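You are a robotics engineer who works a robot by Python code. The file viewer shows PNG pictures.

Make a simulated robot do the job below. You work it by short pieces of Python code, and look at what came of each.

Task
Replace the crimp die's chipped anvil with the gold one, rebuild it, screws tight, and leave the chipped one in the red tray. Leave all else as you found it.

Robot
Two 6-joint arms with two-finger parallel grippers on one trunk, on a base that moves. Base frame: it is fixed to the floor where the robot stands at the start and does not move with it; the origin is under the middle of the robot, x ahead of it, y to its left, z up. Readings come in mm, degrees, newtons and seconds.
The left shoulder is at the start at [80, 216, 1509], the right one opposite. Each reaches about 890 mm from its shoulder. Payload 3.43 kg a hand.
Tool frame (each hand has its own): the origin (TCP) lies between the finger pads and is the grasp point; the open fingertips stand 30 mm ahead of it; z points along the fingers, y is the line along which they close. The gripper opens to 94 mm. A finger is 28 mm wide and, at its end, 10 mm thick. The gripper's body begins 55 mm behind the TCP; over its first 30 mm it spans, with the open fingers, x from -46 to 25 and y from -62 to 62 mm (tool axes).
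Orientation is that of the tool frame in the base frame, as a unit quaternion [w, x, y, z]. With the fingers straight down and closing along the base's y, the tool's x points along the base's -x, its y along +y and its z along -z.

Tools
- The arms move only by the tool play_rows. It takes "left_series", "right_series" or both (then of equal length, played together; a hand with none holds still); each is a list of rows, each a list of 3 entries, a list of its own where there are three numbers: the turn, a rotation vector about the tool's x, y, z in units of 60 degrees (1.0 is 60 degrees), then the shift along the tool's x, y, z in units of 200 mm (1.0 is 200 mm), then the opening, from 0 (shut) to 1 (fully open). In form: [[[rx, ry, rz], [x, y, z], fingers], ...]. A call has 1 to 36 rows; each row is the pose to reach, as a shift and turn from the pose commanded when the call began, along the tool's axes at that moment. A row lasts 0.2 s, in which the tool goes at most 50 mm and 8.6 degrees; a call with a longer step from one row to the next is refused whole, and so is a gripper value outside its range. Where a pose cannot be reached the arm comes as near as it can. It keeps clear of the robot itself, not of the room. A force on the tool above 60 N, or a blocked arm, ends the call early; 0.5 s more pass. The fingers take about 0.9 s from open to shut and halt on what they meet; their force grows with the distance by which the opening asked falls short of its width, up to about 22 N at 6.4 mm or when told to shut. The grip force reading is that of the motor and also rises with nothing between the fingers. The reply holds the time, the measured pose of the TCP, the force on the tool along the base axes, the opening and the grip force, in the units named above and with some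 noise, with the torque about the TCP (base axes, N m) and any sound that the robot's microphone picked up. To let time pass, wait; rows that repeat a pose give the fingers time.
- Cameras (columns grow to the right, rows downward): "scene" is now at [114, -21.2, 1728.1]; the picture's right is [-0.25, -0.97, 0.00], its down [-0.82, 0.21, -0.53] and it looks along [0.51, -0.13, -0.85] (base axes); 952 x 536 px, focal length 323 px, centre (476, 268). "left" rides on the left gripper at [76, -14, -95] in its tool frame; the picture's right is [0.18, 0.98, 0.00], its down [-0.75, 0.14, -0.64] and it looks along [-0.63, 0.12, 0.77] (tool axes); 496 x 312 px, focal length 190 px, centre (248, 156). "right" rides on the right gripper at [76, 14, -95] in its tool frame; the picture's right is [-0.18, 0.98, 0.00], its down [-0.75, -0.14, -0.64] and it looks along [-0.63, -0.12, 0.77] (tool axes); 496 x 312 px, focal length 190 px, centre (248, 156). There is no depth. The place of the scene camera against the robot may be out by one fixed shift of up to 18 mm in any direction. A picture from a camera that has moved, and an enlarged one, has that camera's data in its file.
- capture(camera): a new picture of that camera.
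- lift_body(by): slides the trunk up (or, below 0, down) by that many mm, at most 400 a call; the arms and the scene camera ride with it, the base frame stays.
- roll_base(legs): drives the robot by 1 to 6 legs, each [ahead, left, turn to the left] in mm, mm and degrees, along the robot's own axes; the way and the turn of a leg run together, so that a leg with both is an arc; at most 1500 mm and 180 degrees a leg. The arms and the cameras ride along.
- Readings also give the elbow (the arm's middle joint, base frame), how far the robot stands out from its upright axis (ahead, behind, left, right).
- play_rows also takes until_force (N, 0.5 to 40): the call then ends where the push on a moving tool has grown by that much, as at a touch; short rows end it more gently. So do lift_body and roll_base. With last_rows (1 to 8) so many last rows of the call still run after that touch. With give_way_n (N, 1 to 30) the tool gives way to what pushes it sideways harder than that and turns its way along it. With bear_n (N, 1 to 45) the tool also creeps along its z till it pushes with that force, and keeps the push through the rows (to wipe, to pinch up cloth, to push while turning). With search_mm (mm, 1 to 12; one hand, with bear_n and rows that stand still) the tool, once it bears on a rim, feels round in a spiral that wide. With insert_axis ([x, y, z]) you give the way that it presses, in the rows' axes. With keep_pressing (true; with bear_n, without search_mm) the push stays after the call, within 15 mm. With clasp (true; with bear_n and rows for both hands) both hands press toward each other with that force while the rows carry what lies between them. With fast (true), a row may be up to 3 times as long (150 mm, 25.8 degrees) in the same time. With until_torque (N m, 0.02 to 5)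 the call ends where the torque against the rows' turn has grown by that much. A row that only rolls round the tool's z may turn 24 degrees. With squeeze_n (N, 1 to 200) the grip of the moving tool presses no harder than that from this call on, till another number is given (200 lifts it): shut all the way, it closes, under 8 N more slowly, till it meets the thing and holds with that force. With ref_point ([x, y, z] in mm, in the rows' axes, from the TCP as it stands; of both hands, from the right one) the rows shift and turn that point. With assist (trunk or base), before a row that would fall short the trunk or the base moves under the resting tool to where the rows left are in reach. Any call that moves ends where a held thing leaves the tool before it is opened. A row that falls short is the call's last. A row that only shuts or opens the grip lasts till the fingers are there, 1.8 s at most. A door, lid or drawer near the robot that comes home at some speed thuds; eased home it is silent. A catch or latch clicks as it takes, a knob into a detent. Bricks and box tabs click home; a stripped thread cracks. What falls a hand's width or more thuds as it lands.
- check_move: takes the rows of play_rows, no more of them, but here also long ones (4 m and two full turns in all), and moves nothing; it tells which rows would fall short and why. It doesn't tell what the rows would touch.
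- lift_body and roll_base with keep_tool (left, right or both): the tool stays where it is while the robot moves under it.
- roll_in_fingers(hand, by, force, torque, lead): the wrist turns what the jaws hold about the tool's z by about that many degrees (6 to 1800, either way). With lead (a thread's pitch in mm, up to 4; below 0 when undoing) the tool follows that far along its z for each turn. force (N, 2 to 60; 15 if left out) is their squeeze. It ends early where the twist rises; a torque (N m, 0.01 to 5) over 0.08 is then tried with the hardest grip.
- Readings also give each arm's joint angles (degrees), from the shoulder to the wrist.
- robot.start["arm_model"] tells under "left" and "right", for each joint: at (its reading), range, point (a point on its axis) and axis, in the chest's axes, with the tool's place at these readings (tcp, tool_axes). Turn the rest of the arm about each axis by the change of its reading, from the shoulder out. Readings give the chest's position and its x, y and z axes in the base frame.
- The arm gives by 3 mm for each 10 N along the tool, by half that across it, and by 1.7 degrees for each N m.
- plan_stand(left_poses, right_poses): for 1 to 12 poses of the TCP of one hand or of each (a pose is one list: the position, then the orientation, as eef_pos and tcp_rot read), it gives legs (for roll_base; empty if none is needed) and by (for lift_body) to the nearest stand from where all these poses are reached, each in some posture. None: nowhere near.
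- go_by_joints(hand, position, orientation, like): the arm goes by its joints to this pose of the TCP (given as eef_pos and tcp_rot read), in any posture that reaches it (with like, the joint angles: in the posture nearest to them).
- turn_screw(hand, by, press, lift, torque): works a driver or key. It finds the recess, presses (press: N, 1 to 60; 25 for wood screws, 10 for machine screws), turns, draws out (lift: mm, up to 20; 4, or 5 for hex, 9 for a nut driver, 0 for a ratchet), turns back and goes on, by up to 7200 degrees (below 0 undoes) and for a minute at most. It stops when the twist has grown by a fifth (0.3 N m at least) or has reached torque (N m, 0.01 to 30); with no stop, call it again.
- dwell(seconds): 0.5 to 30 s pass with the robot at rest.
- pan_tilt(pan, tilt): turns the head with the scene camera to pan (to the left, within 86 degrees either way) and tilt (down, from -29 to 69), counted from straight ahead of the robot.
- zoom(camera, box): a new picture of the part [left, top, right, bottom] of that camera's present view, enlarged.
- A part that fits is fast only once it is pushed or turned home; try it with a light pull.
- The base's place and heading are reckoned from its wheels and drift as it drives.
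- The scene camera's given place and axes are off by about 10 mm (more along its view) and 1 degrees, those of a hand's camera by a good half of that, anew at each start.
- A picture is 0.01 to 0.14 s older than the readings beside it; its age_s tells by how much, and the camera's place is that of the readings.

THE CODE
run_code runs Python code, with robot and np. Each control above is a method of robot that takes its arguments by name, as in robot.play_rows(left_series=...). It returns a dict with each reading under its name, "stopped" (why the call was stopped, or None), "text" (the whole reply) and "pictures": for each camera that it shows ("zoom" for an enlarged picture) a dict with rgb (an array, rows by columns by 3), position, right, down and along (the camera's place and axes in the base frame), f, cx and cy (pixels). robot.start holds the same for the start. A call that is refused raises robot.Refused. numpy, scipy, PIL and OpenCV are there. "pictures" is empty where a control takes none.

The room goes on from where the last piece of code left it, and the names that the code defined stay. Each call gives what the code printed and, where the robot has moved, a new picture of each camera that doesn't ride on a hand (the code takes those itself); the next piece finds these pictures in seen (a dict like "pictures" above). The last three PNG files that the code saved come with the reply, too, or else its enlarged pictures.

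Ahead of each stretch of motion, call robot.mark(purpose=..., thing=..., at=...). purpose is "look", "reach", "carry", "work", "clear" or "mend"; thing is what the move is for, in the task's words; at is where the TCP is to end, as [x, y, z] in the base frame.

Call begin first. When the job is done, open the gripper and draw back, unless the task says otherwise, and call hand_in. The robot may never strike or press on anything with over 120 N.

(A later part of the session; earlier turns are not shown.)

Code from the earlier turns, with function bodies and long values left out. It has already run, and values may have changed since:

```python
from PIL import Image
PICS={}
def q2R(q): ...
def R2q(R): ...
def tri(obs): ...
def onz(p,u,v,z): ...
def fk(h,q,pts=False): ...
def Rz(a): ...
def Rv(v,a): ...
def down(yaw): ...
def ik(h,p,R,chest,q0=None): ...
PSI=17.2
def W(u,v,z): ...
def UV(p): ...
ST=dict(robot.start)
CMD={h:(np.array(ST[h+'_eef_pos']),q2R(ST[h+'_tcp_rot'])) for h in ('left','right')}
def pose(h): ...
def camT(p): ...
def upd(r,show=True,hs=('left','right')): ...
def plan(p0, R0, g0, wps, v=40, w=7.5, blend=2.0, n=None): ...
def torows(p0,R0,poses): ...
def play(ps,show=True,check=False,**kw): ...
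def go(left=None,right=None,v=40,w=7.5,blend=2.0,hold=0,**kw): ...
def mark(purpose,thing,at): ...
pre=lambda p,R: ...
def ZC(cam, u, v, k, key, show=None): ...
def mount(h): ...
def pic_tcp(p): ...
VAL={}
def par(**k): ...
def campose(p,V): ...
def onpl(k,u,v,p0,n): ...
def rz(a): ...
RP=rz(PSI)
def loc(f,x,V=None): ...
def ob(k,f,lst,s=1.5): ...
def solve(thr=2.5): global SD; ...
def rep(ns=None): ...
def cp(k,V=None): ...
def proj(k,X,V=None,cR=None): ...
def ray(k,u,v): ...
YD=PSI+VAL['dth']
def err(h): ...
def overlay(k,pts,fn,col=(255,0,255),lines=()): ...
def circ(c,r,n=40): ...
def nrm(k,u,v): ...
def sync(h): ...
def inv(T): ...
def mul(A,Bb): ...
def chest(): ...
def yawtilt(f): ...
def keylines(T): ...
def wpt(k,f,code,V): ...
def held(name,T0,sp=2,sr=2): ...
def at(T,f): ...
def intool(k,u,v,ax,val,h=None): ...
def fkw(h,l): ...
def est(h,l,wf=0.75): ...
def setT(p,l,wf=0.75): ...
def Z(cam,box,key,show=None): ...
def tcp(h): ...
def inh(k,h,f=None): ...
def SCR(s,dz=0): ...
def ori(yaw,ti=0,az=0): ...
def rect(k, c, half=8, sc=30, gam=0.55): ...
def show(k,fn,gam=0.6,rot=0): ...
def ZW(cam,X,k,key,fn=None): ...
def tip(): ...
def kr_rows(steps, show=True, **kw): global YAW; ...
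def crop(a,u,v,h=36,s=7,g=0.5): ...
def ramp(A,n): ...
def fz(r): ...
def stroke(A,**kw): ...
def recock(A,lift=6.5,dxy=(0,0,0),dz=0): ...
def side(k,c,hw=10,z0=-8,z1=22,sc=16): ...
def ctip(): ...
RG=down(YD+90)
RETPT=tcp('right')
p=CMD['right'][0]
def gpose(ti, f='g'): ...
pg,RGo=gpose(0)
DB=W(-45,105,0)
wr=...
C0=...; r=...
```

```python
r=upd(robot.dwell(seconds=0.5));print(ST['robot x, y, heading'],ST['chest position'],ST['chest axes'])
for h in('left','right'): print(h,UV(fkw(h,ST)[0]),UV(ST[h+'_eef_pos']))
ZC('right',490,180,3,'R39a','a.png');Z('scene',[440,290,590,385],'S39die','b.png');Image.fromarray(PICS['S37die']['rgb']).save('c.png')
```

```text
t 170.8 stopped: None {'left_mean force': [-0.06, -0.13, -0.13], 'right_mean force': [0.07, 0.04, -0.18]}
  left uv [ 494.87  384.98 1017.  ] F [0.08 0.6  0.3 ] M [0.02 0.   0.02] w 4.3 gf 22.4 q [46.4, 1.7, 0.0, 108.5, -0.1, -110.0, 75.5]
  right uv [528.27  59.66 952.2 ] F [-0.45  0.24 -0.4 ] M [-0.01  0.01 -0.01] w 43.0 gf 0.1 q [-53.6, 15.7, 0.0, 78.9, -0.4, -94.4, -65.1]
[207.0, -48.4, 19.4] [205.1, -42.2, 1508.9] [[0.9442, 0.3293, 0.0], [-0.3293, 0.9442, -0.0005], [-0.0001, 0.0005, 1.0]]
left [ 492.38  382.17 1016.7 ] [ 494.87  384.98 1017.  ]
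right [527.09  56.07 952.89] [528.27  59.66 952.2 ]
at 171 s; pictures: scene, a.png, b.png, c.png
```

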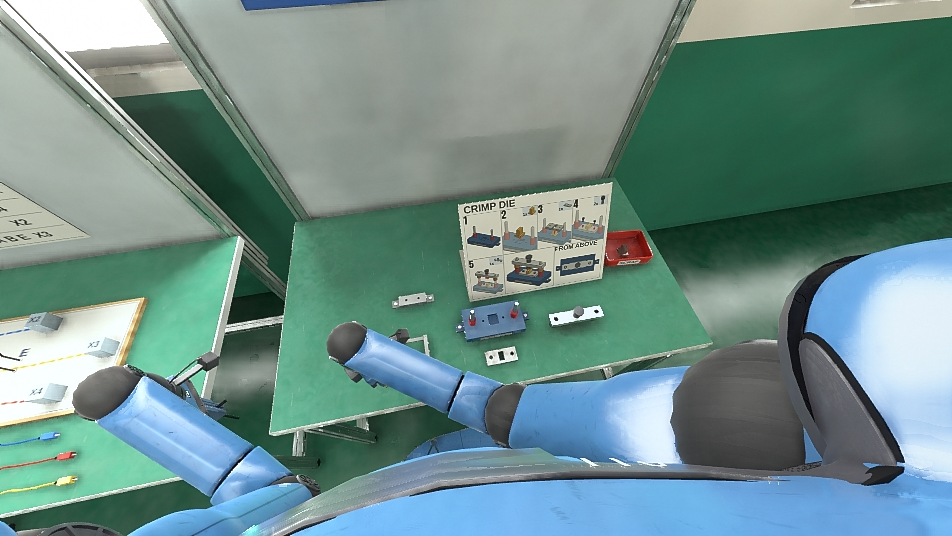

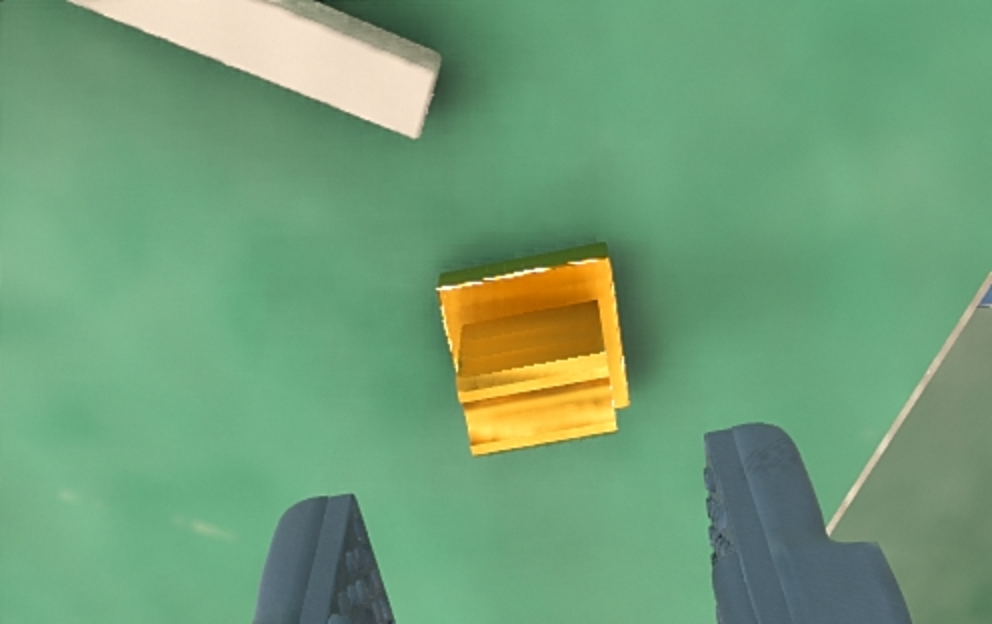

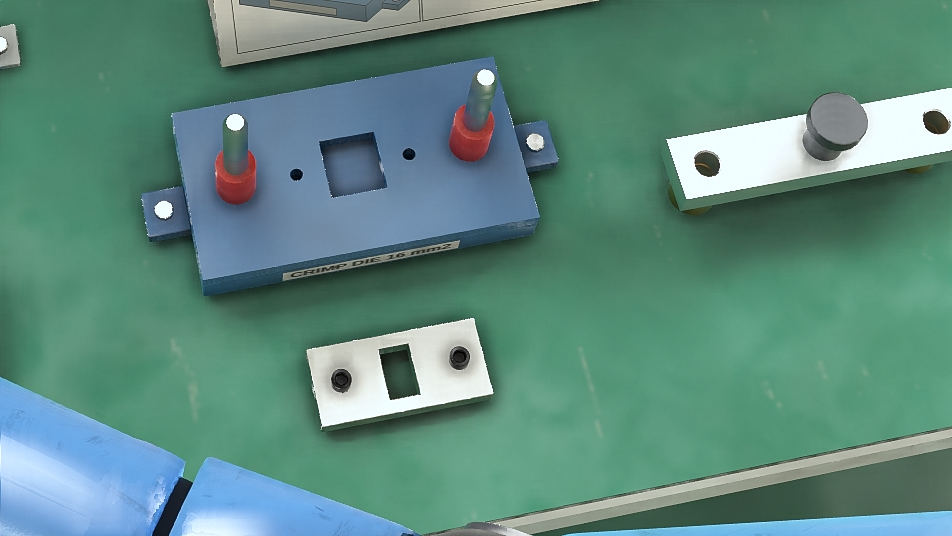

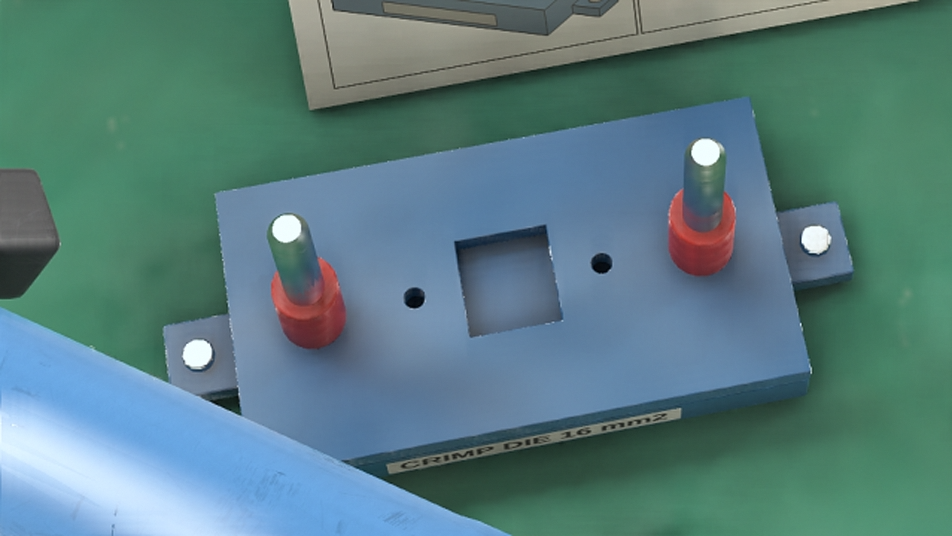

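```python
C0OLD=np.array([280.0,-130.6,1508.0])
def sc0(k): p=PICS[k];return np.array(p['position'])-1728*np.array(p['log']['chest axes'][2])*[1,1,0]
print('scene says',C0OLD+sc0('S39die')-sc0('S37die'),'hands',[C0+np.array(ST[h+'_eef_pos'])-fkw(h,ST)[0] for h in('left','right')])
C0=C0OLD+(sc0('S39die')-sc0('S37die'))*[1,1,0]
for k in('R39a','S39die'): setT(PICS[k],PICS[k]['log'])
par(nx=(0,5),ny=(0,5),nth=(0,.5),cA=(15.3,1),cB=(14.3,1))
NC=W(600,-150,0)
def NT(V=VAL): Q=rz(V['nth']);return (NC-Q@NC+np.array([V['nx'],V['ny'],0]),Q)
_cp=cp
def cp(k,V=None):
    V=V or VAL;T=_cp(k,V)
    return mul(NT(V),T) if PICS[k]['log']['time_s']>170 else T
def tcp(h): return mul(NT(),est(h,ST))
def ptcp(k,h=None):
    T=PICS[k]['hands'][h or PICS[k]['cam']];return mul(NT(),T) if PICS[k]['log']['time_s']>170 else T
def intool(k,u,v,ax,val,h=None):
    T=ptcp(k,h);c,d=ray(k,u,v);c=T[1].T@(c-T[0]);d=T[1].T@d;return c+d*(val-c[ax])/d[ax]
ob('S37die','d',[('0,SB,BH',414,298),('0,-SB,BH',601,263),('cA,cB,BH',454,241),('cA,-cB,BH',546,225),('-cA,-cB,BH',564,321),('-cA,cB,BH',470,338),('0,EB,EZ',198,354),('0,-EB,EZ',815,240),('0,PB,PZ',286,228),('0,-PB,PZ',705,152),('BA,BB,BH',215,192),('BA,-BB,BH',749,97)],1.2)
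ob('S39die','d',[('0,SB,BH',296,174.5),('0,-SB,BH',409,154),('cA,cB,BH',319,141),('cA,-cB,BH',374,131.5),('-cA,-cB,BH',387,187.5),('-cA,cB,BH',331,197.5),('0,EB,EZ',164,210),('0,-EB,EZ',535,142.5),('0,PB,PZ',235,122),('0,-PB,PZ',486,77),('BA,BB,BH',172,113.5),('BA,-BB,BH',493,57),('-BA,-BB,BH',539.5,217),('-BA,BB,BH',202,280.5)],1)
ob('R39a','g',[('gA,-gB,gH',437,290),('-gA,-gB,gH',609,257),('-gA,gB,gH',631,406),('pA,pC,pT',473,457),('-pA,pC,pT',619,431),('-pA,-pB,gH',598,299),('pA,-pB,gH',463,325)],2.5)
solve(3.5);rep('nx ny nth du dv dth gu gv gth gA gB gH cA cB BH TZ0 pA pB pT')
sync('right');sync('left')
pg,RGo=gpose(0)
mark('reach','gold anvil',pg)
r=go(right=[(pg+[0,0,30],RGo,None),(pg,None,None,12)],v=18,check=True,hold=1)
if r:
    err('right');print(mul(inv(tcp('right')),(loc('g',[0,0,VAL['gH']]),np.eye(3)))[0]);ZC('right',500,255,4,'R40a','a.png')
```

```text
scene says [ 205.35  -43.36 1508.  ] hands [array([ 206.85,  -43.58, 1508.3 ]), array([ 205.36,  -43.23, 1507.31])]
rms 0.9298547911044922
  off R3a 0,-PB,PZ [ 1.61 -7.69]
  off R9a -bA,bB,bH [5.27 0.32]
nx=0.51±0.15, ny=-0.11±0.15, nth=-0.05±0.05, du=631.52±0.10, dv=-250.37±0.10, dth=-0.67±0.04, gu=529.52±0.12, gv=58.90±0.12, gth=30.98±0.20, gA=14.89±0.08, gB=13.74±0.09, gH=6.85±0.30, cA=15.50±0.16, cB=14.37±0.16, BH=24.74±0.26, TZ0=850.55±0.27, pA=12.01±0.07, pB=6.84±0.16, pT=31.35±0.32
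8 rows: every row is in reach
t 172.5 stopped: None {"right joints allow a turn about the tool's z of": [230.0, -100.0]}
  right uv [528.97  59.23 894.8 ] F [-0.78 -0.49  0.1 ] M [0.03 0.   0.  ] w 43.0 gf 0.1 q [-53.4, 17.3, 0.0, 66.1, 0.1, -83.5, -65.8]
  right tcp [529.07  59.09 894.83] err [-0.45  0.2   0.48] rot err [-0.07  0.13  0.19] trunk [-840.0, 0.0]
[ 0.41 -0.38 37.43]
at 173 s; pictures: scene, a.png
```

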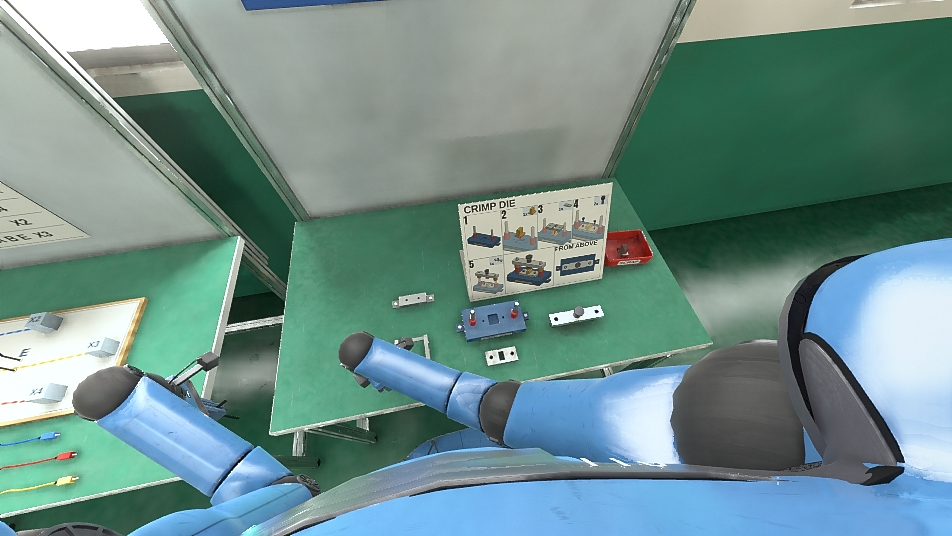

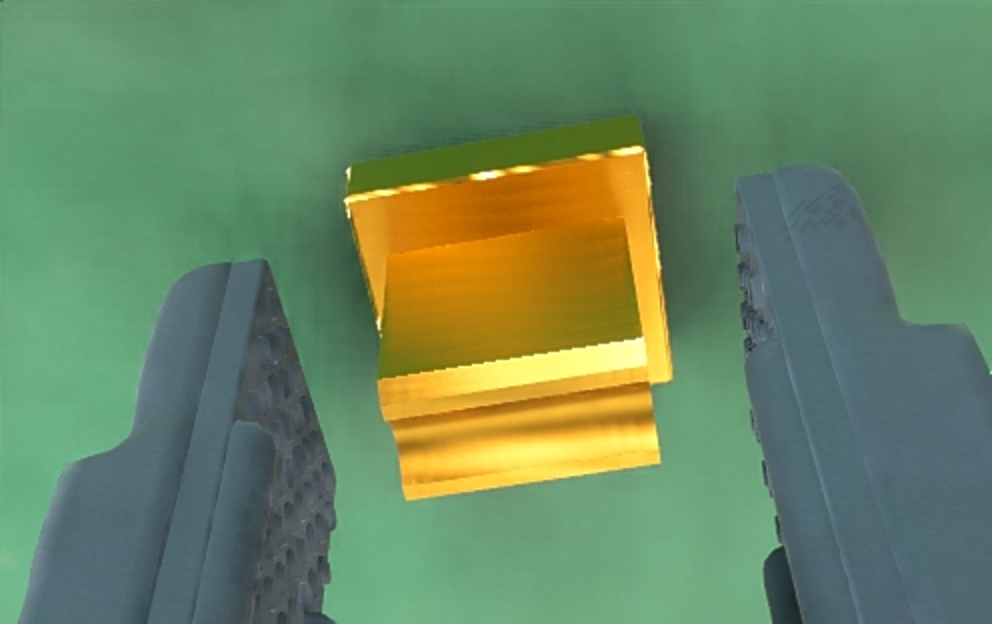

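```python
r=go(right=[(None,None,0)],blend=0,hold=0)
ZC('right',500,255,4,'R41a','b.png')
if 22.5<ST['right_grip_width']<25:
    YD=PSI+VAL['dth'];RG=down(YD+90)
    p=CMD['right'][0];pa=loc('d',[0,0.5,VAL['BH']+37.3])
    mark('carry','gold anvil',pa)
    r=go(right=[(p+[0,0,45],None,None,22),(W(560,-100,955),down(YD+102),None),(W(575,-250,950),RG,None),(pa+[0,0,32],None,None,20),(pa+[0,0,22],None,None,10)],v=42,check=True,hold=1)
    if r:
        err('right');ZC('right',490,225,4,'R42a','a.png')
```

```text
t 173.9 stopped: None {'left_mean force': [-0.08, 0.11, -0.08], 'right_mean force': [0.14, -0.01, 0.24], "right joints allow a turn about the tool's z of": [230.0, -100.0]}
  right uv [528.89  58.63 894.2 ] F [-0.25 -0.13  0.8 ] M [-0.01  0.04  0.02] w 23.7 gf 21.4 q [-53.3, 17.3, 0.0, 66.0, 0.1, -83.5, -65.9]
17 rows: every row is in reach
t 177.7 stopped: None {"right joints allow a turn about the tool's z of": [250.0, -90.0]}
  right uv [ 630.54 -249.1   934.5 ] F [-0.38 -0.2   0.  ] M [0.01 0.02 0.01] w 23.7 gf 21.4 q [-8.3, 1.5, 0.0, 93.8, 0.0, -95.4, -79.3]
  right tcp [ 631.04 -249.46  934.4 ] err [-0.48  0.41 -0.19] rot err [0.   0.09 0.25] trunk [-840.0, 0.0]
at 178 s; pictures: scene, b.png, a.png
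```

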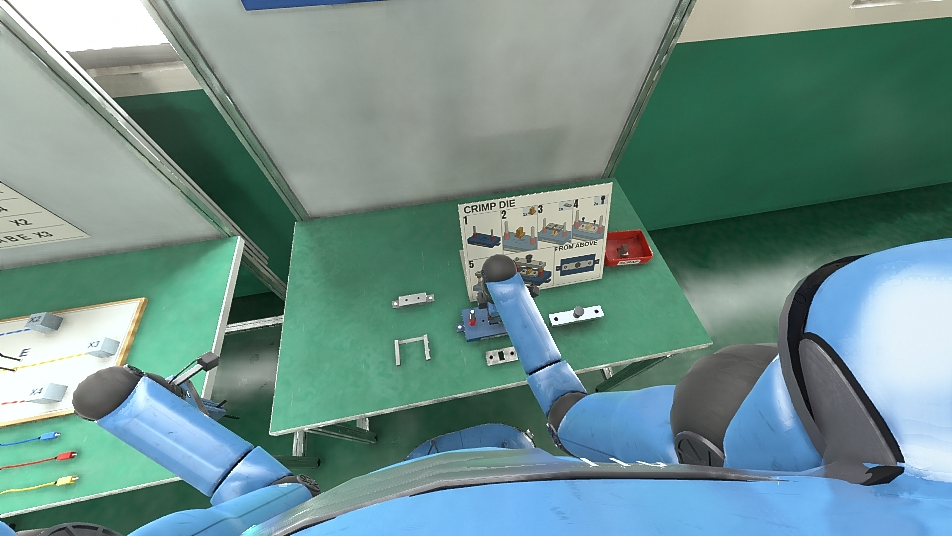

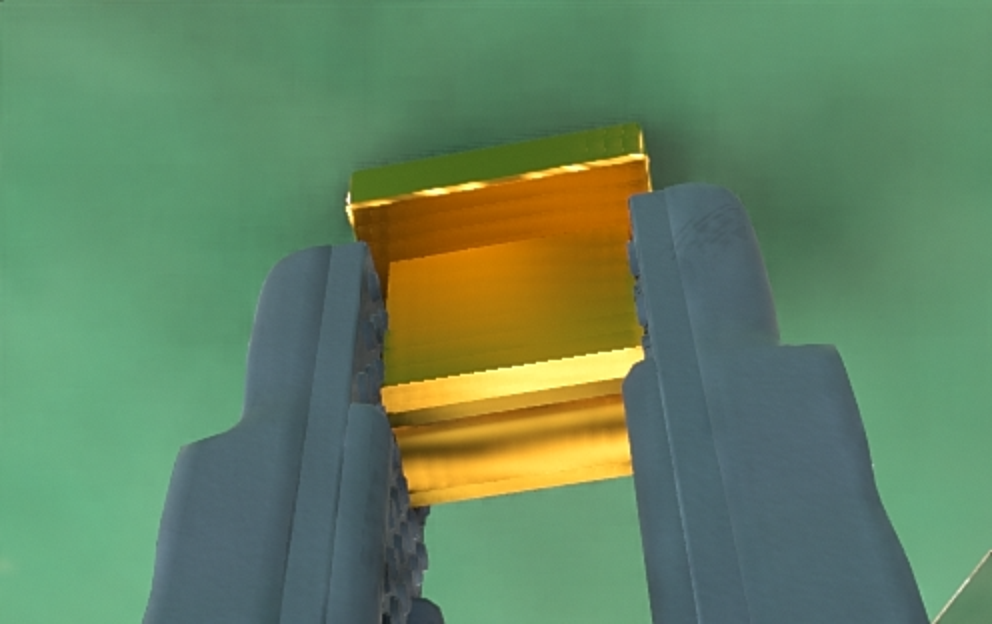

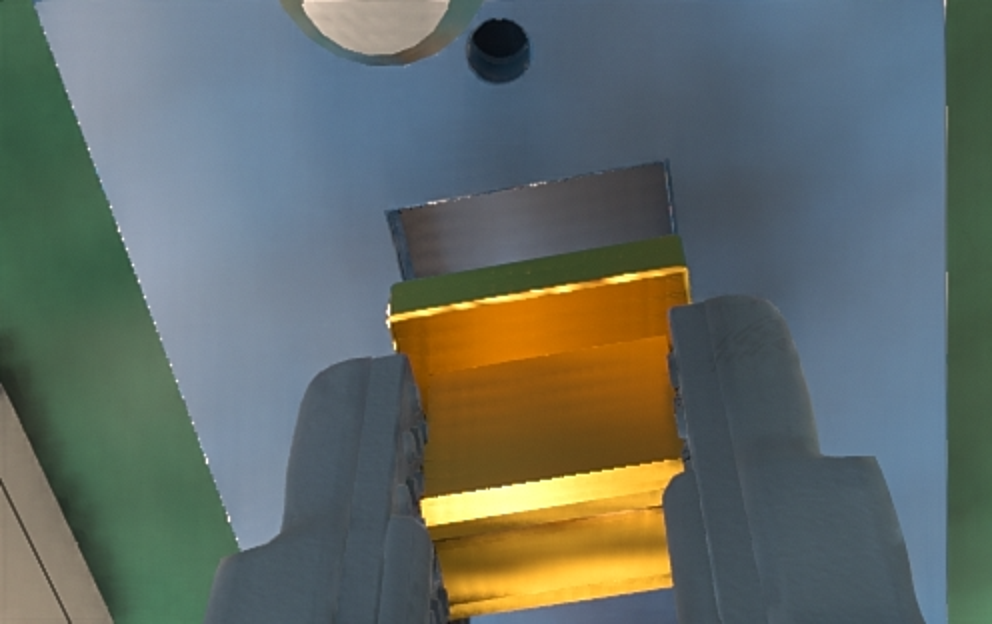

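```python
zf=ptcp('R41a')[0][2]-VAL['TZ0']-7;print('flange z in tool',zf)
A1,A2=intool('R42a',386,321,2,zf),intool('R42a',688,267,2,zf);print(A1,A2,np.linalg.norm(A1-A2))
print('old',intool('R34a',346,201,2,36.8),intool('R34a',648,147,2,36.8),'pocket',intool('R34a',340,197,2,36.8),intool('R34a',653,143,2,36.8))
def gap(k,a,b):
    T=ptcp(k);zb=VAL['TZ0']+VAL['BH'];P1,P2=onz(k,*a,zb),onz(k,*b,zb)
    d1,d2=UV(P1-T[0]-T[1]@A1),UV(P2-T[0]-T[1]@A2);print('pocket width',np.linalg.norm(P1-P2),d1,d2)
    e=(d1+d2)/2+[0,0.5,0];return W(e[0],e[1],0),np.degrees((d1[1]-d2[1])/30)
e,a=gap('R42a',(384,211),(669,158));print(UV(e),a)
p,R=CMD['right']
r=go(right=[(p+e+[0,0,-13],rz(-0.2)@R,None)],v=6,blend=1,hold=1)
err('right');ZC('right',490,225,4,'R43a','a.png')
```

```text
flange z in tool 36.78701613896476
[ 13.82 -14.93  36.79] [14.03 15.13 36.79] 30.056397965316727
old [ 14.67 -14.72  36.8 ] [14.85 15.22 36.8 ] pocket [ 15.2 -15.2  36.8] [15.17 15.74 36.8 ]
pocket width 31.42519456796461 [  1.28  -1.7  -22.3 ] [ -0.09  -1.61 -22.35]
[ 0.59 -1.15  0.  ] -0.16701714112812618
t 178.8 stopped: None {"right joints allow a turn about the tool's z of": [250.0, -90.0]}
  right uv [ 631.34 -251.23  922.4 ] F [-1.01  0.1  -0.6 ] M [ 0.02 -0.02  0.  ] w 23.7 gf 21.8 q [-8.0, 1.6, 0.0, 91.4, 0.0, -93.1, -79.1]
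  right tcp [ 631.55 -251.4   921.78] err [-0.57 -0.37  0.19] rot err [-0.03  0.09 -0.03] trunk [-840.0, 0.0]
at 179 s; pictures: scene, a.png
```

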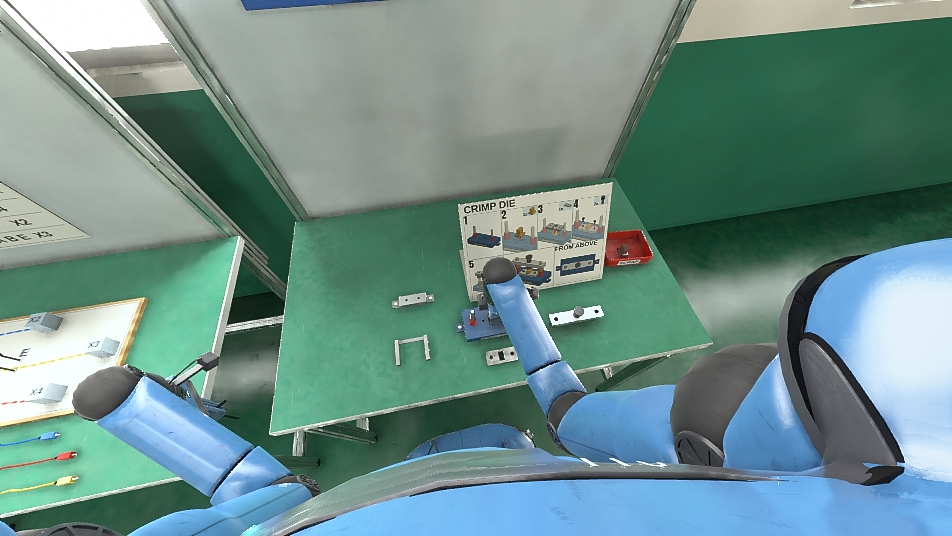

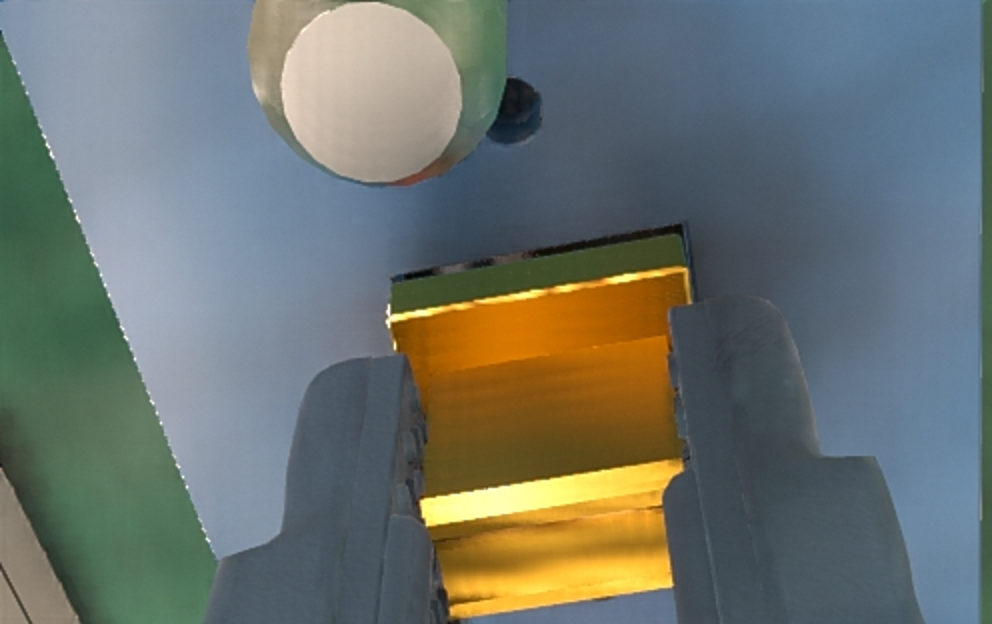

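```python
e,a=gap('R43a',(389,277),(688,221));print(UV(e),a)
p,R=CMD['right'];e=e*0.75
r=go(right=[(p+e+[0,0,-0.8],None,None,0.8),(p+e+[0,0,-11.5],None,None)],v=1.8,blend=0,until_force=6)
err('right');ZC('right',500,255,4,'R44a','a.png')
print('flange above base',(tcp('right')[0][2]-zf)-VAL['TZ0']-VAL['BH'])
```

```text
pocket width 31.24796891674121 [ 0.34  0.04 -9.68] [-0.86 -0.08 -9.73]
[-0.26  0.48  0.  ] 0.2273680910658502
t 180.6 stopped: None {"right joints allow a turn about the tool's z of": [250.0, -90.0]}
  right uv [ 632.25 -249.    911.4 ] F [-1.88 -0.67  0.7 ] M [-0.    0.09  0.04] w 23.7 gf 21.4 q [-8.1, 1.8, 0.0, 89.3, 0.0, -91.3, -79.0]
  right tcp [ 631.67 -250.39  911.31] err [-0.25  0.27  1.21] rot err [-0.03  0.18 -0.03] trunk [-840.0, 0.0]
flange above base -0.77318645957968
at 181 s; pictures: scene, a.png
```

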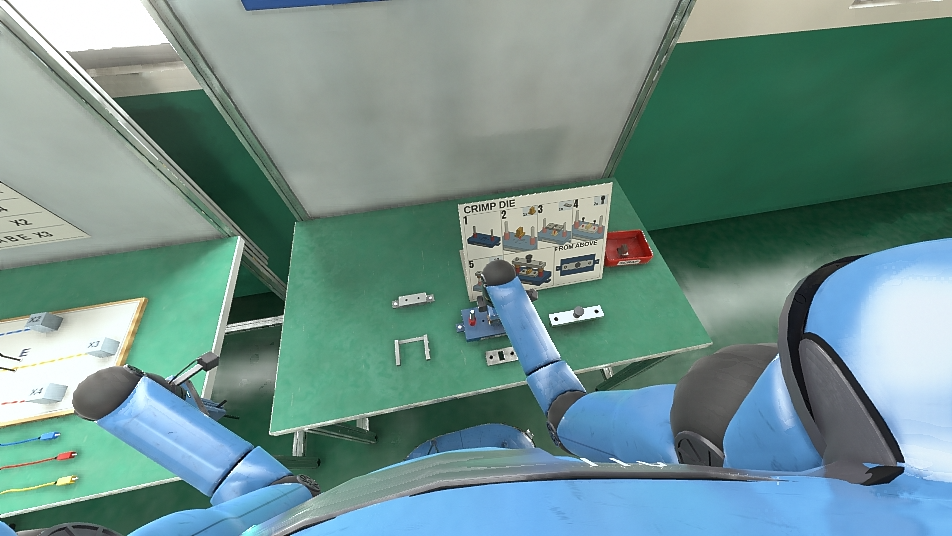

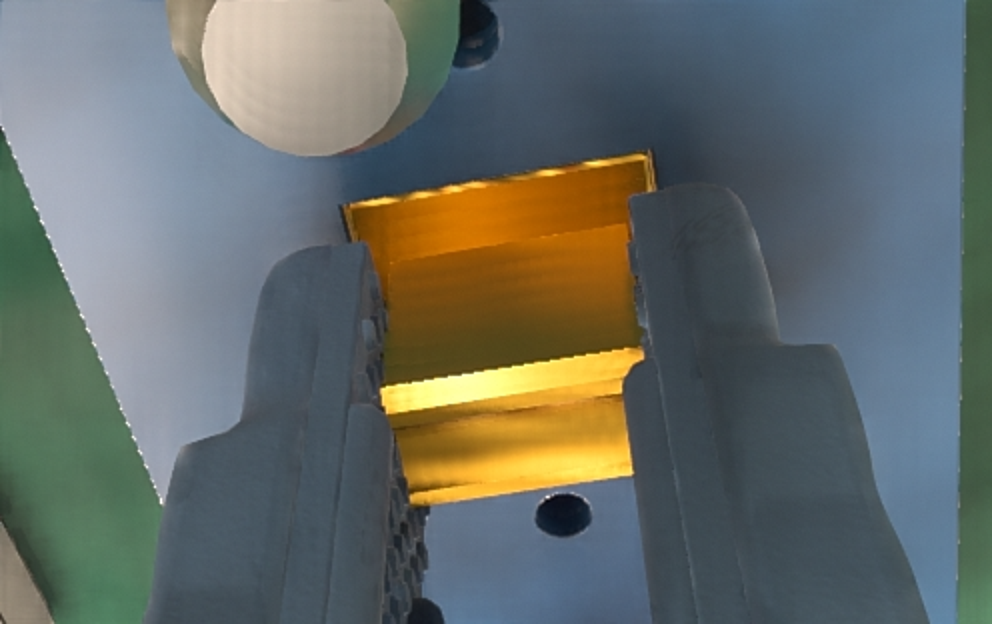

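```python
p,R=CMD['right']
mark('clear','gold anvil',p+[0,0,35])
r=go(right=[(None,None,0.56)],blend=0,show=False)
ZC('right',500,270,6,'R45b','c.png');ZC('right',505,270,2.4,'R45a','b.png')
e=tcp('right')[0]-p;print(UV(e),UV(RETPT[0]))
pr=RETPT[0]-W(-0.3,0.2,0.3)+[0,0,0.3]
mark('reach','retainer plate',pr)
r=go(right=[(p+[0,0,36],None,None,18),(W(570,-250,946),None,None),(pr+[0,0,42],None,None),(pr+[0,0,28],None,None,10),(pr,None,None,13)],v=26,check=True,hold=1)
if r:
    err('right');ZC('right',505,270,2.4,'R46a','a.png')
```

```text
[0.63 0.5  0.86] [ 529.63 -248.89  882.35]
13 rows: every row is in reach
t 184.9 stopped: None {"right joints allow a turn about the tool's z of": [240.0, -90.0]}
  right uv [ 528.6 -248.   883.2] F [-0.19  0.06 -0.6 ] M [ 0.02 -0.01 -0.01] w 52.3 gf 0.0 q [-12.2, -13.1, 0.0, 99.0, 0.1, -86.2, -74.9]
  right tcp [ 529.63 -248.8   882.48] err [-0.31  0.29  0.14] rot err [ 0.02  0.27 -0.03] trunk [-840.0, 0.0]
at 185 s; pictures: scene, c.png, b.png, a.png
```

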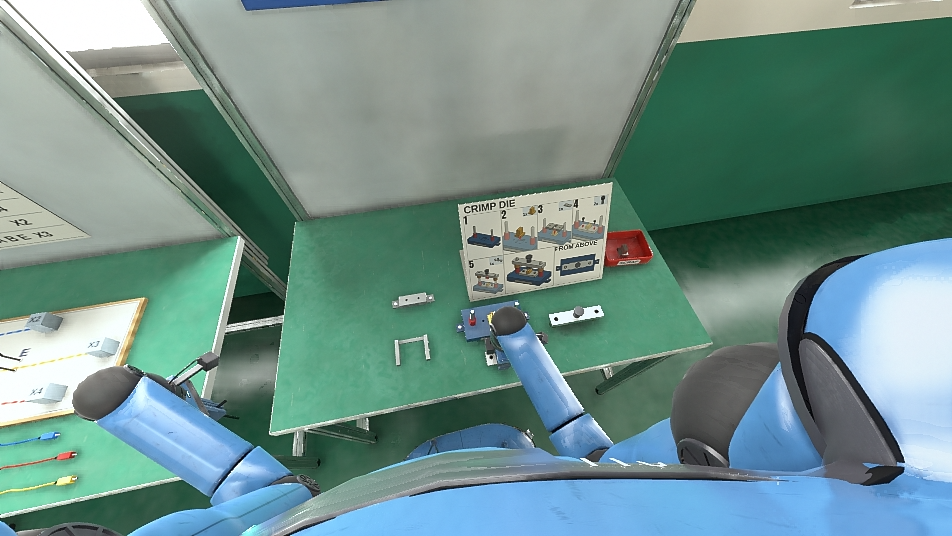

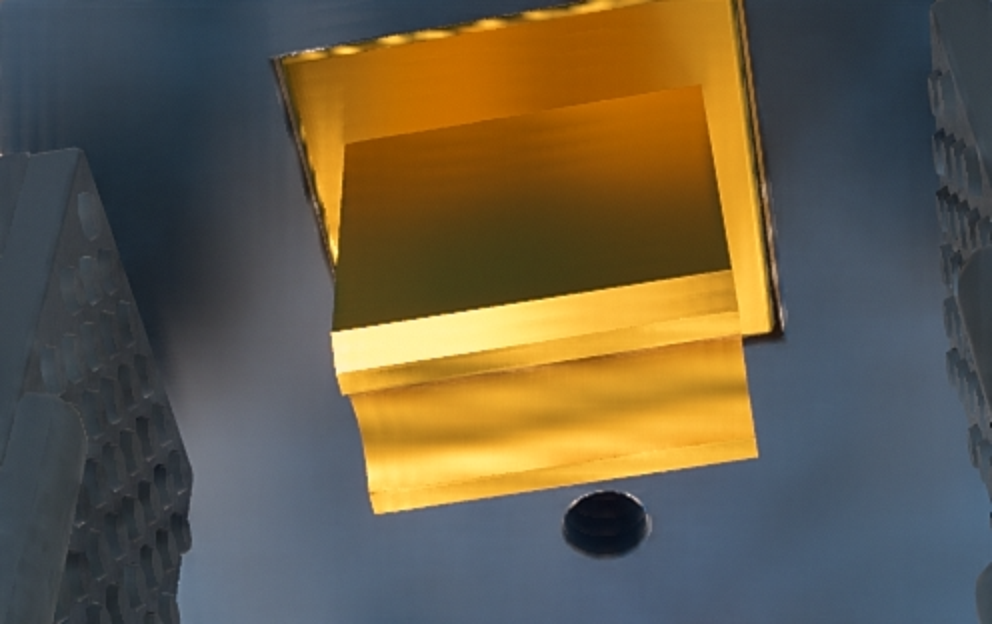

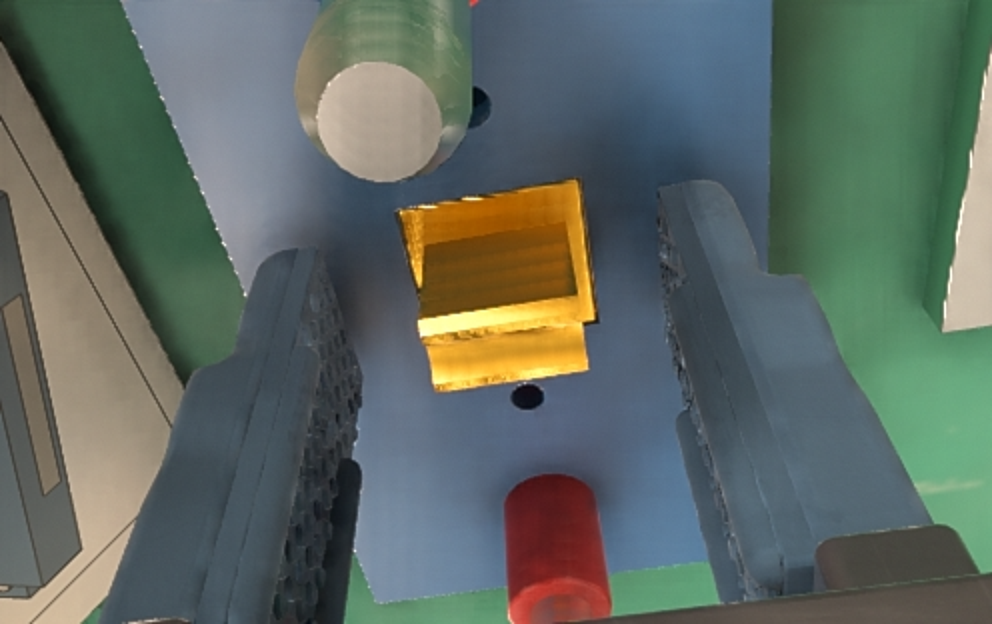

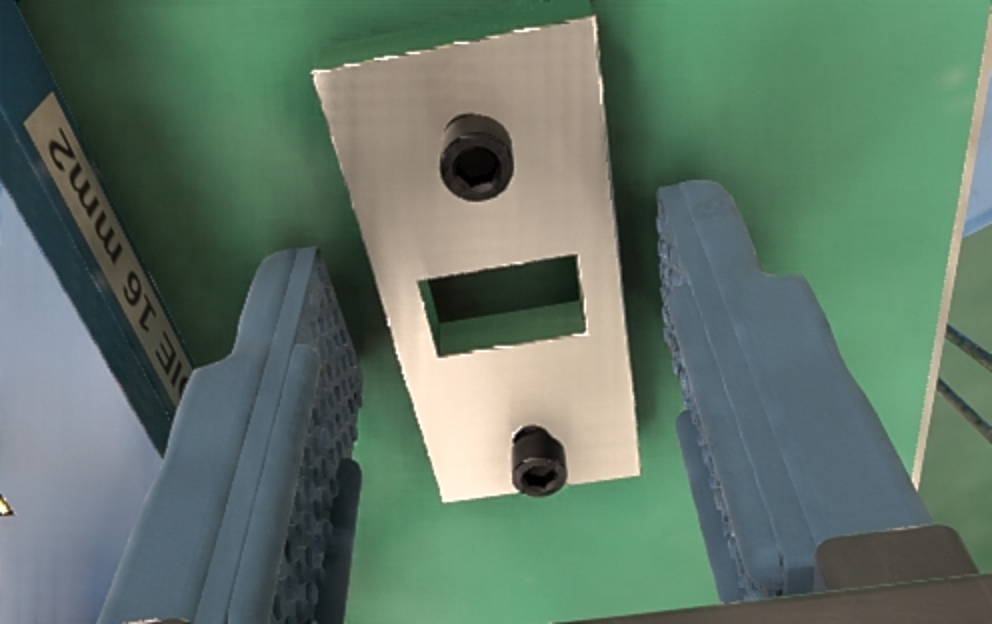

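```python
p=CMD['right'][0]+W(-0.5,-0.6,0)
r=go(right=[(p,None,0)],blend=0)
ZC('right',505,270,2.4,'R47a','b.png');zr=tcp('right')[0][2]-VAL['TZ0'];print('plate bottom z in tool',zr)
if 37<ST['right_grip_width']<39:
    ps=loc('d',[0,0.6,VAL['BH']+zr])
    mark('carry','retainer plate',ps)
    r=go(right=[(p+[0,0,8],None,None,6),(p+[0,0,42],None,None,18),(W(565,-249.8,944),None,None),(ps+[0,0,36],None,None),(ps+[0,0,28],None,None,5)],v=24,check=True,hold=1)
    if r:
        err('right');ZC('right',505,270,2.4,'R48a','a.png');ZC('right',500,275,6,'R48b','c.png')
```

```text
t 186.9 stopped: None {"right joints allow a turn about the tool's z of": [240.0, -90.0]}
  right uv [ 529.7  -248.87  882.3 ] F [-0.25 -0.13 -0.2 ] M [-0.   -0.01 -0.02] w 37.7 gf 21.8 q [-12.2, -13.3, 0.0, 99.3, -0.1, -85.9, -74.9]
plate bottom z in tool 32.200539583280374
13 rows: every row is in reach
t 189.6 stopped: None {"right joints allow a turn about the tool's z of": [250.0, -90.0]}
  right uv [ 629.94 -249.01  937.2 ] F [-0.15 -0.16 -2.6 ] M [-0.01  0.01 -0.01] w 37.7 gf 21.5 q [-8.3, 1.4, 0.0, 94.3, -0.1, -95.7, -78.8]
  right tcp [ 630.77 -249.73  936.68] err [-0.76  0.04  1.19] rot err [-0.12 -0.01 -0.04] trunk [-840.0, 0.0]
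at 190 s; pictures: scene, b.png, a.png, c.png
```

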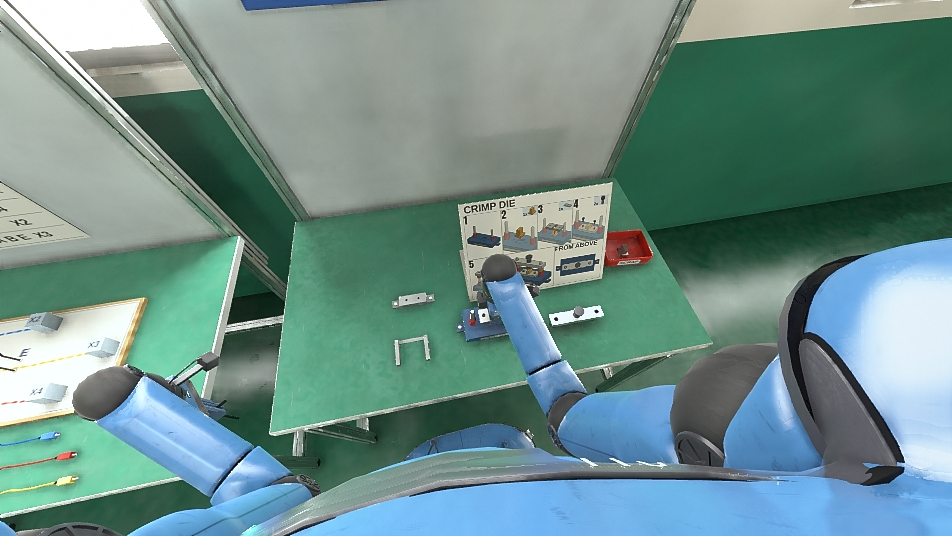

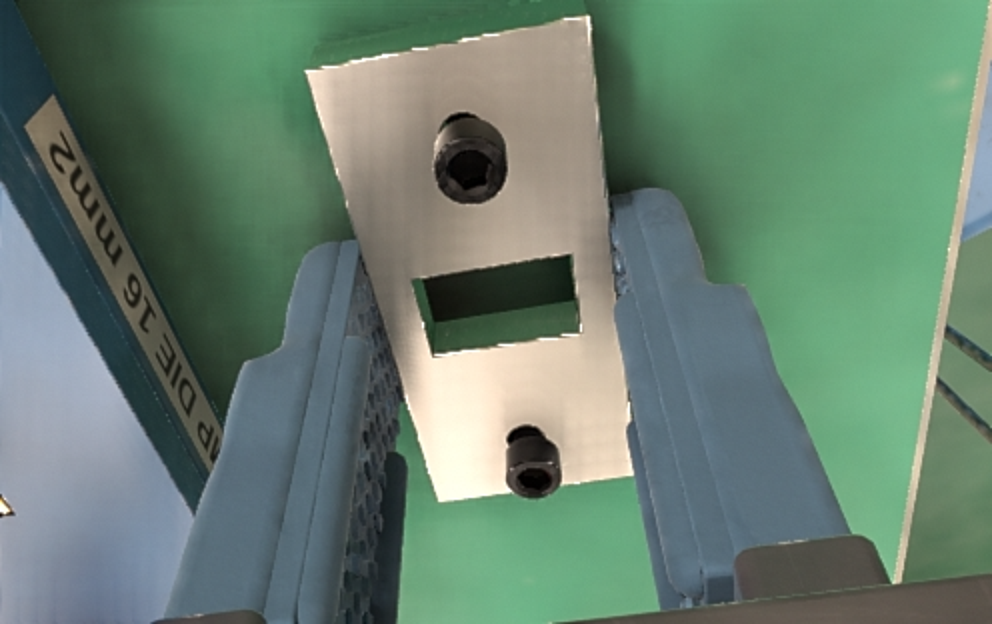

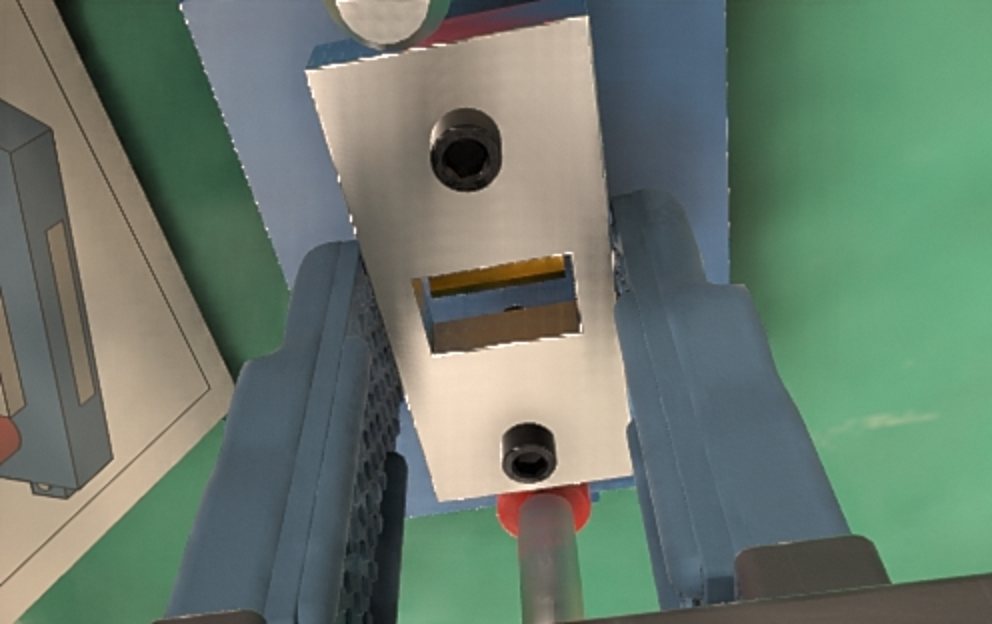

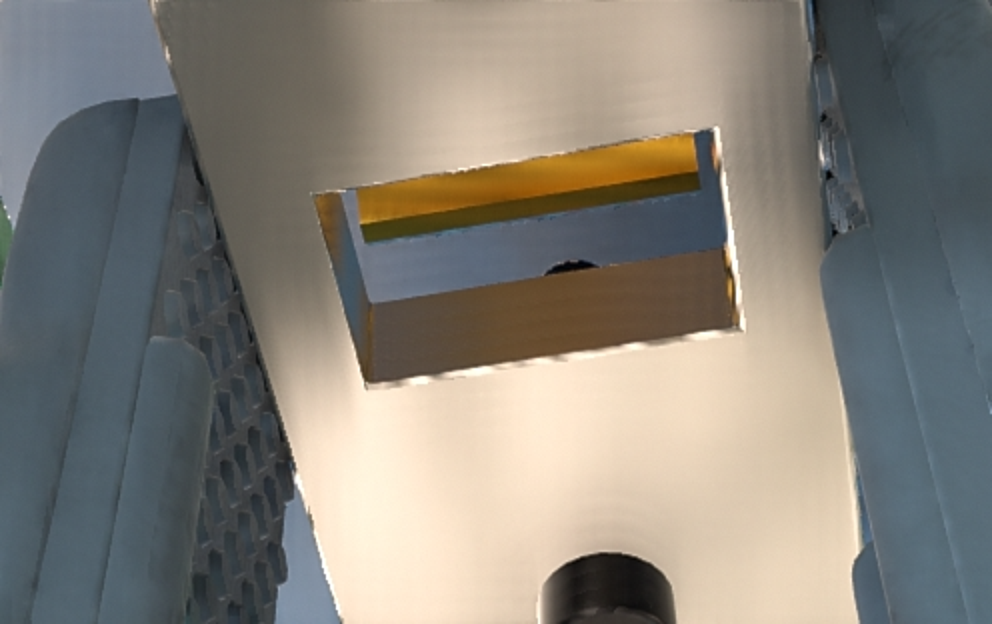

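```python
Wt=np.array([intool('R48b',u,v,2,zr-10) for u,v in[(312,194),(717,129),(742,328),(367,387)]]);print(Wt,Wt.mean(0))
Wb=np.array([intool('R48b',u,v,2,zr) for u,v in[(372,304),(724,248)]]);print(Wb)
za=VAL['TZ0']+VAL['BH']+24.2
Aa=np.array([onz('R48b',u,v,za) for u,v in[(365,243),(700,189)]]);print([UV(a) for a in Aa],np.linalg.norm(Aa[0]-Aa[1]))
T=ptcp('R48b');wc=T[0]+T[1]@np.r_[Wt.mean(0)[:2],zr]
ac=Aa.mean(0)-RP@rz(VAL['dth'])@[0,5.55,0]
e=ac-wc;print('window',UV(wc),'anvil',UV(ac),UV(e));e[2]=0
if np.linalg.norm(e)<2:
    p,R=CMD['right']
    r=go(right=[(p+e+[0,0,-1.2],None,None,1.2),(p+e+[0,0,-10],None,None,2.2),(p+e+[0,0,-26],None,None,4.5),(p+e+[0,0,-31],None,None,2)],blend=0,until_force=6)
    err('right');ZC('right',505,270,2.4,'R49a','a.png');ZC('right',500,275,6,'R49b','c.png')
    print('plate above base',tcp('right')[0][2]-zr-VAL['TZ0']-VAL['BH'])
```

```text
[[  9.47 -12.39  22.2 ]
 [  9.4   12.92  22.2 ]
 [ -5.69  12.8   22.2 ]
 [ -5.85 -12.25  22.2 ]] [ 1.83  0.27 22.2 ]
[[ -6.14 -12.31  32.2 ]
 [ -6.06  12.43  32.2 ]]
[array([ 643.42, -245.73,  899.49]), array([ 619.47, -245.4 ,  899.49])] 23.956253413207897
window [ 630.48 -251.62  904.48] anvil [ 631.38 -251.12  899.49] [ 0.9   0.51 -4.99]
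t 191.3 stopped: stopped in row 6 (right hand): the force on the tool changed by as much as was asked; the commanded pose now lies on the row's line, as far along as the tool got {"right joints allow a turn about the tool's z of": [250.0, -90.0], 'stopped in row 6 (right hand)': "the force on the tool changed by as much as was asked; the commanded pose now lies on the row's line, as far along as the tool got"}
  right uv [ 631.95 -248.59  931.7 ] F [ 0.14  0.79 -1.8 ] M [ 0.01 -0.01  0.  ] w 37.7 gf 21.8 q [-8.3, 1.7, 0.0, 93.1, 0.0, -94.8, -78.8]
  right tcp [ 632.89 -249.16  931.56] err [0. 0. 0.] rot err [0. 0. 0.] trunk [-840.0, 0.0]
plate above base 24.063064414648974
at 191 s; pictures: scene, a.png, c.png
```

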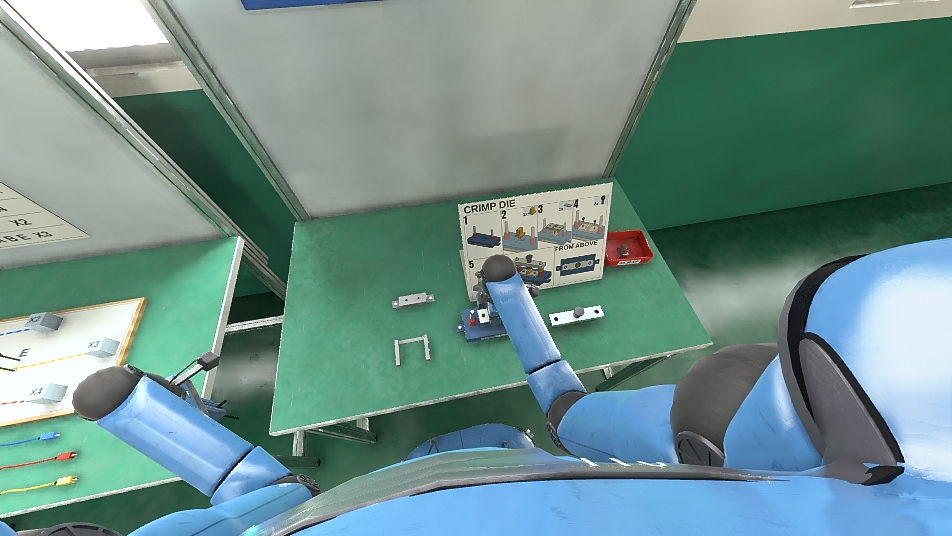

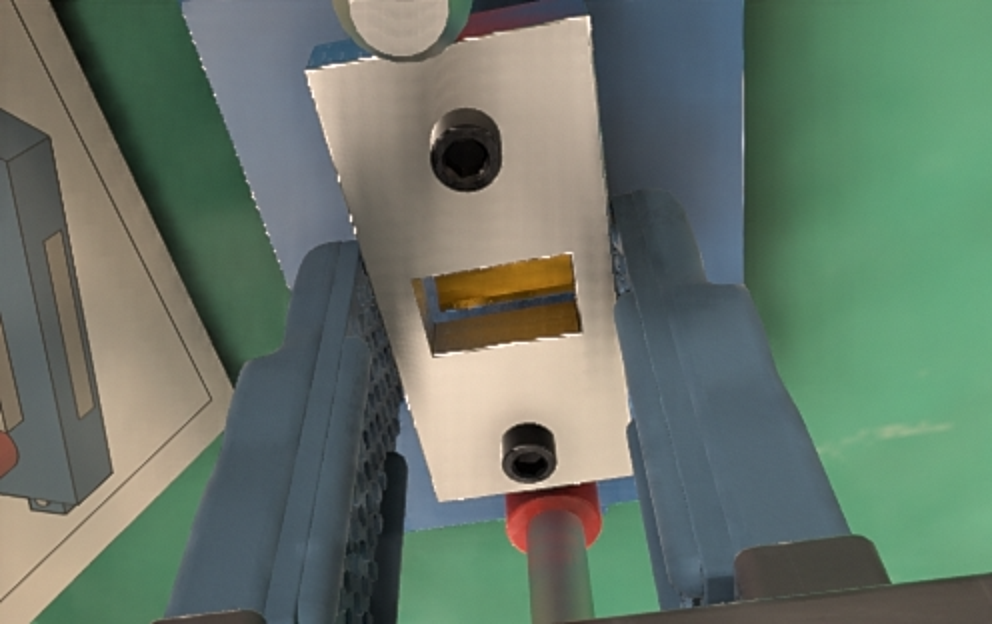

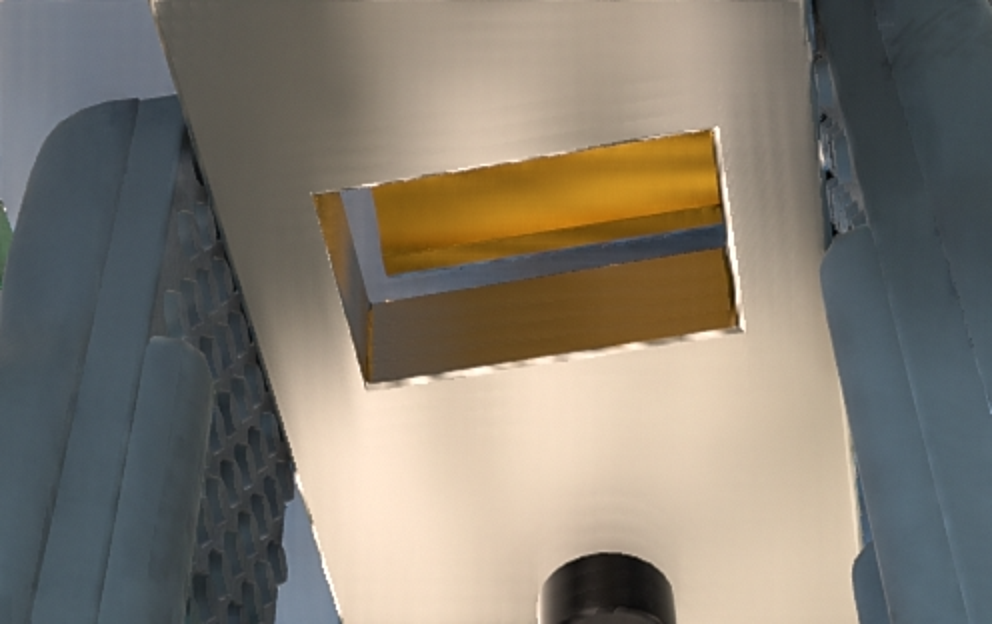

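```python
def wgap(k,u,v):
    T=ptcp(k);a=onz(k,u,v,za);w=T[0]+T[1]@Wb[0];d=UV(a-w);e=W(d[0]+0.4,d[1]+1.9,0);print('corner gap',d,'move',UV(e));return e
e=wgap('R49b',387,277)
p,R=CMD['right']
mark('mend','retainer plate',p+e)
r=go(right=[(p+e*0.85+[0,0,0.4],None,None)],v=1,blend=0)
err('right');ZC('right',500,275,6,'R50b','c.png')
```

```text
corner gap [-1.56 -2.1   0.15] move [-1.16 -0.2   0.  ]
t 192.0 stopped: None {"right joints allow a turn about the tool's z of": [250.0, -90.0]}
  right uv [ 630.82 -250.23  932.  ] F [-0.5  1.1 -2. ] M [-0.01 -0.02  0.01] w 37.7 gf 21.9 q [-8.3, 1.4, 0.0, 93.4, -0.1, -94.8, -78.9]
  right tcp [ 631.06 -250.03  931.52] err [-0.84 -0.69 -0.44] rot err [-0.1  -0.04  0.07] trunk [-840.0, 0.0]
at 192 s; pictures: scene, c.png
```

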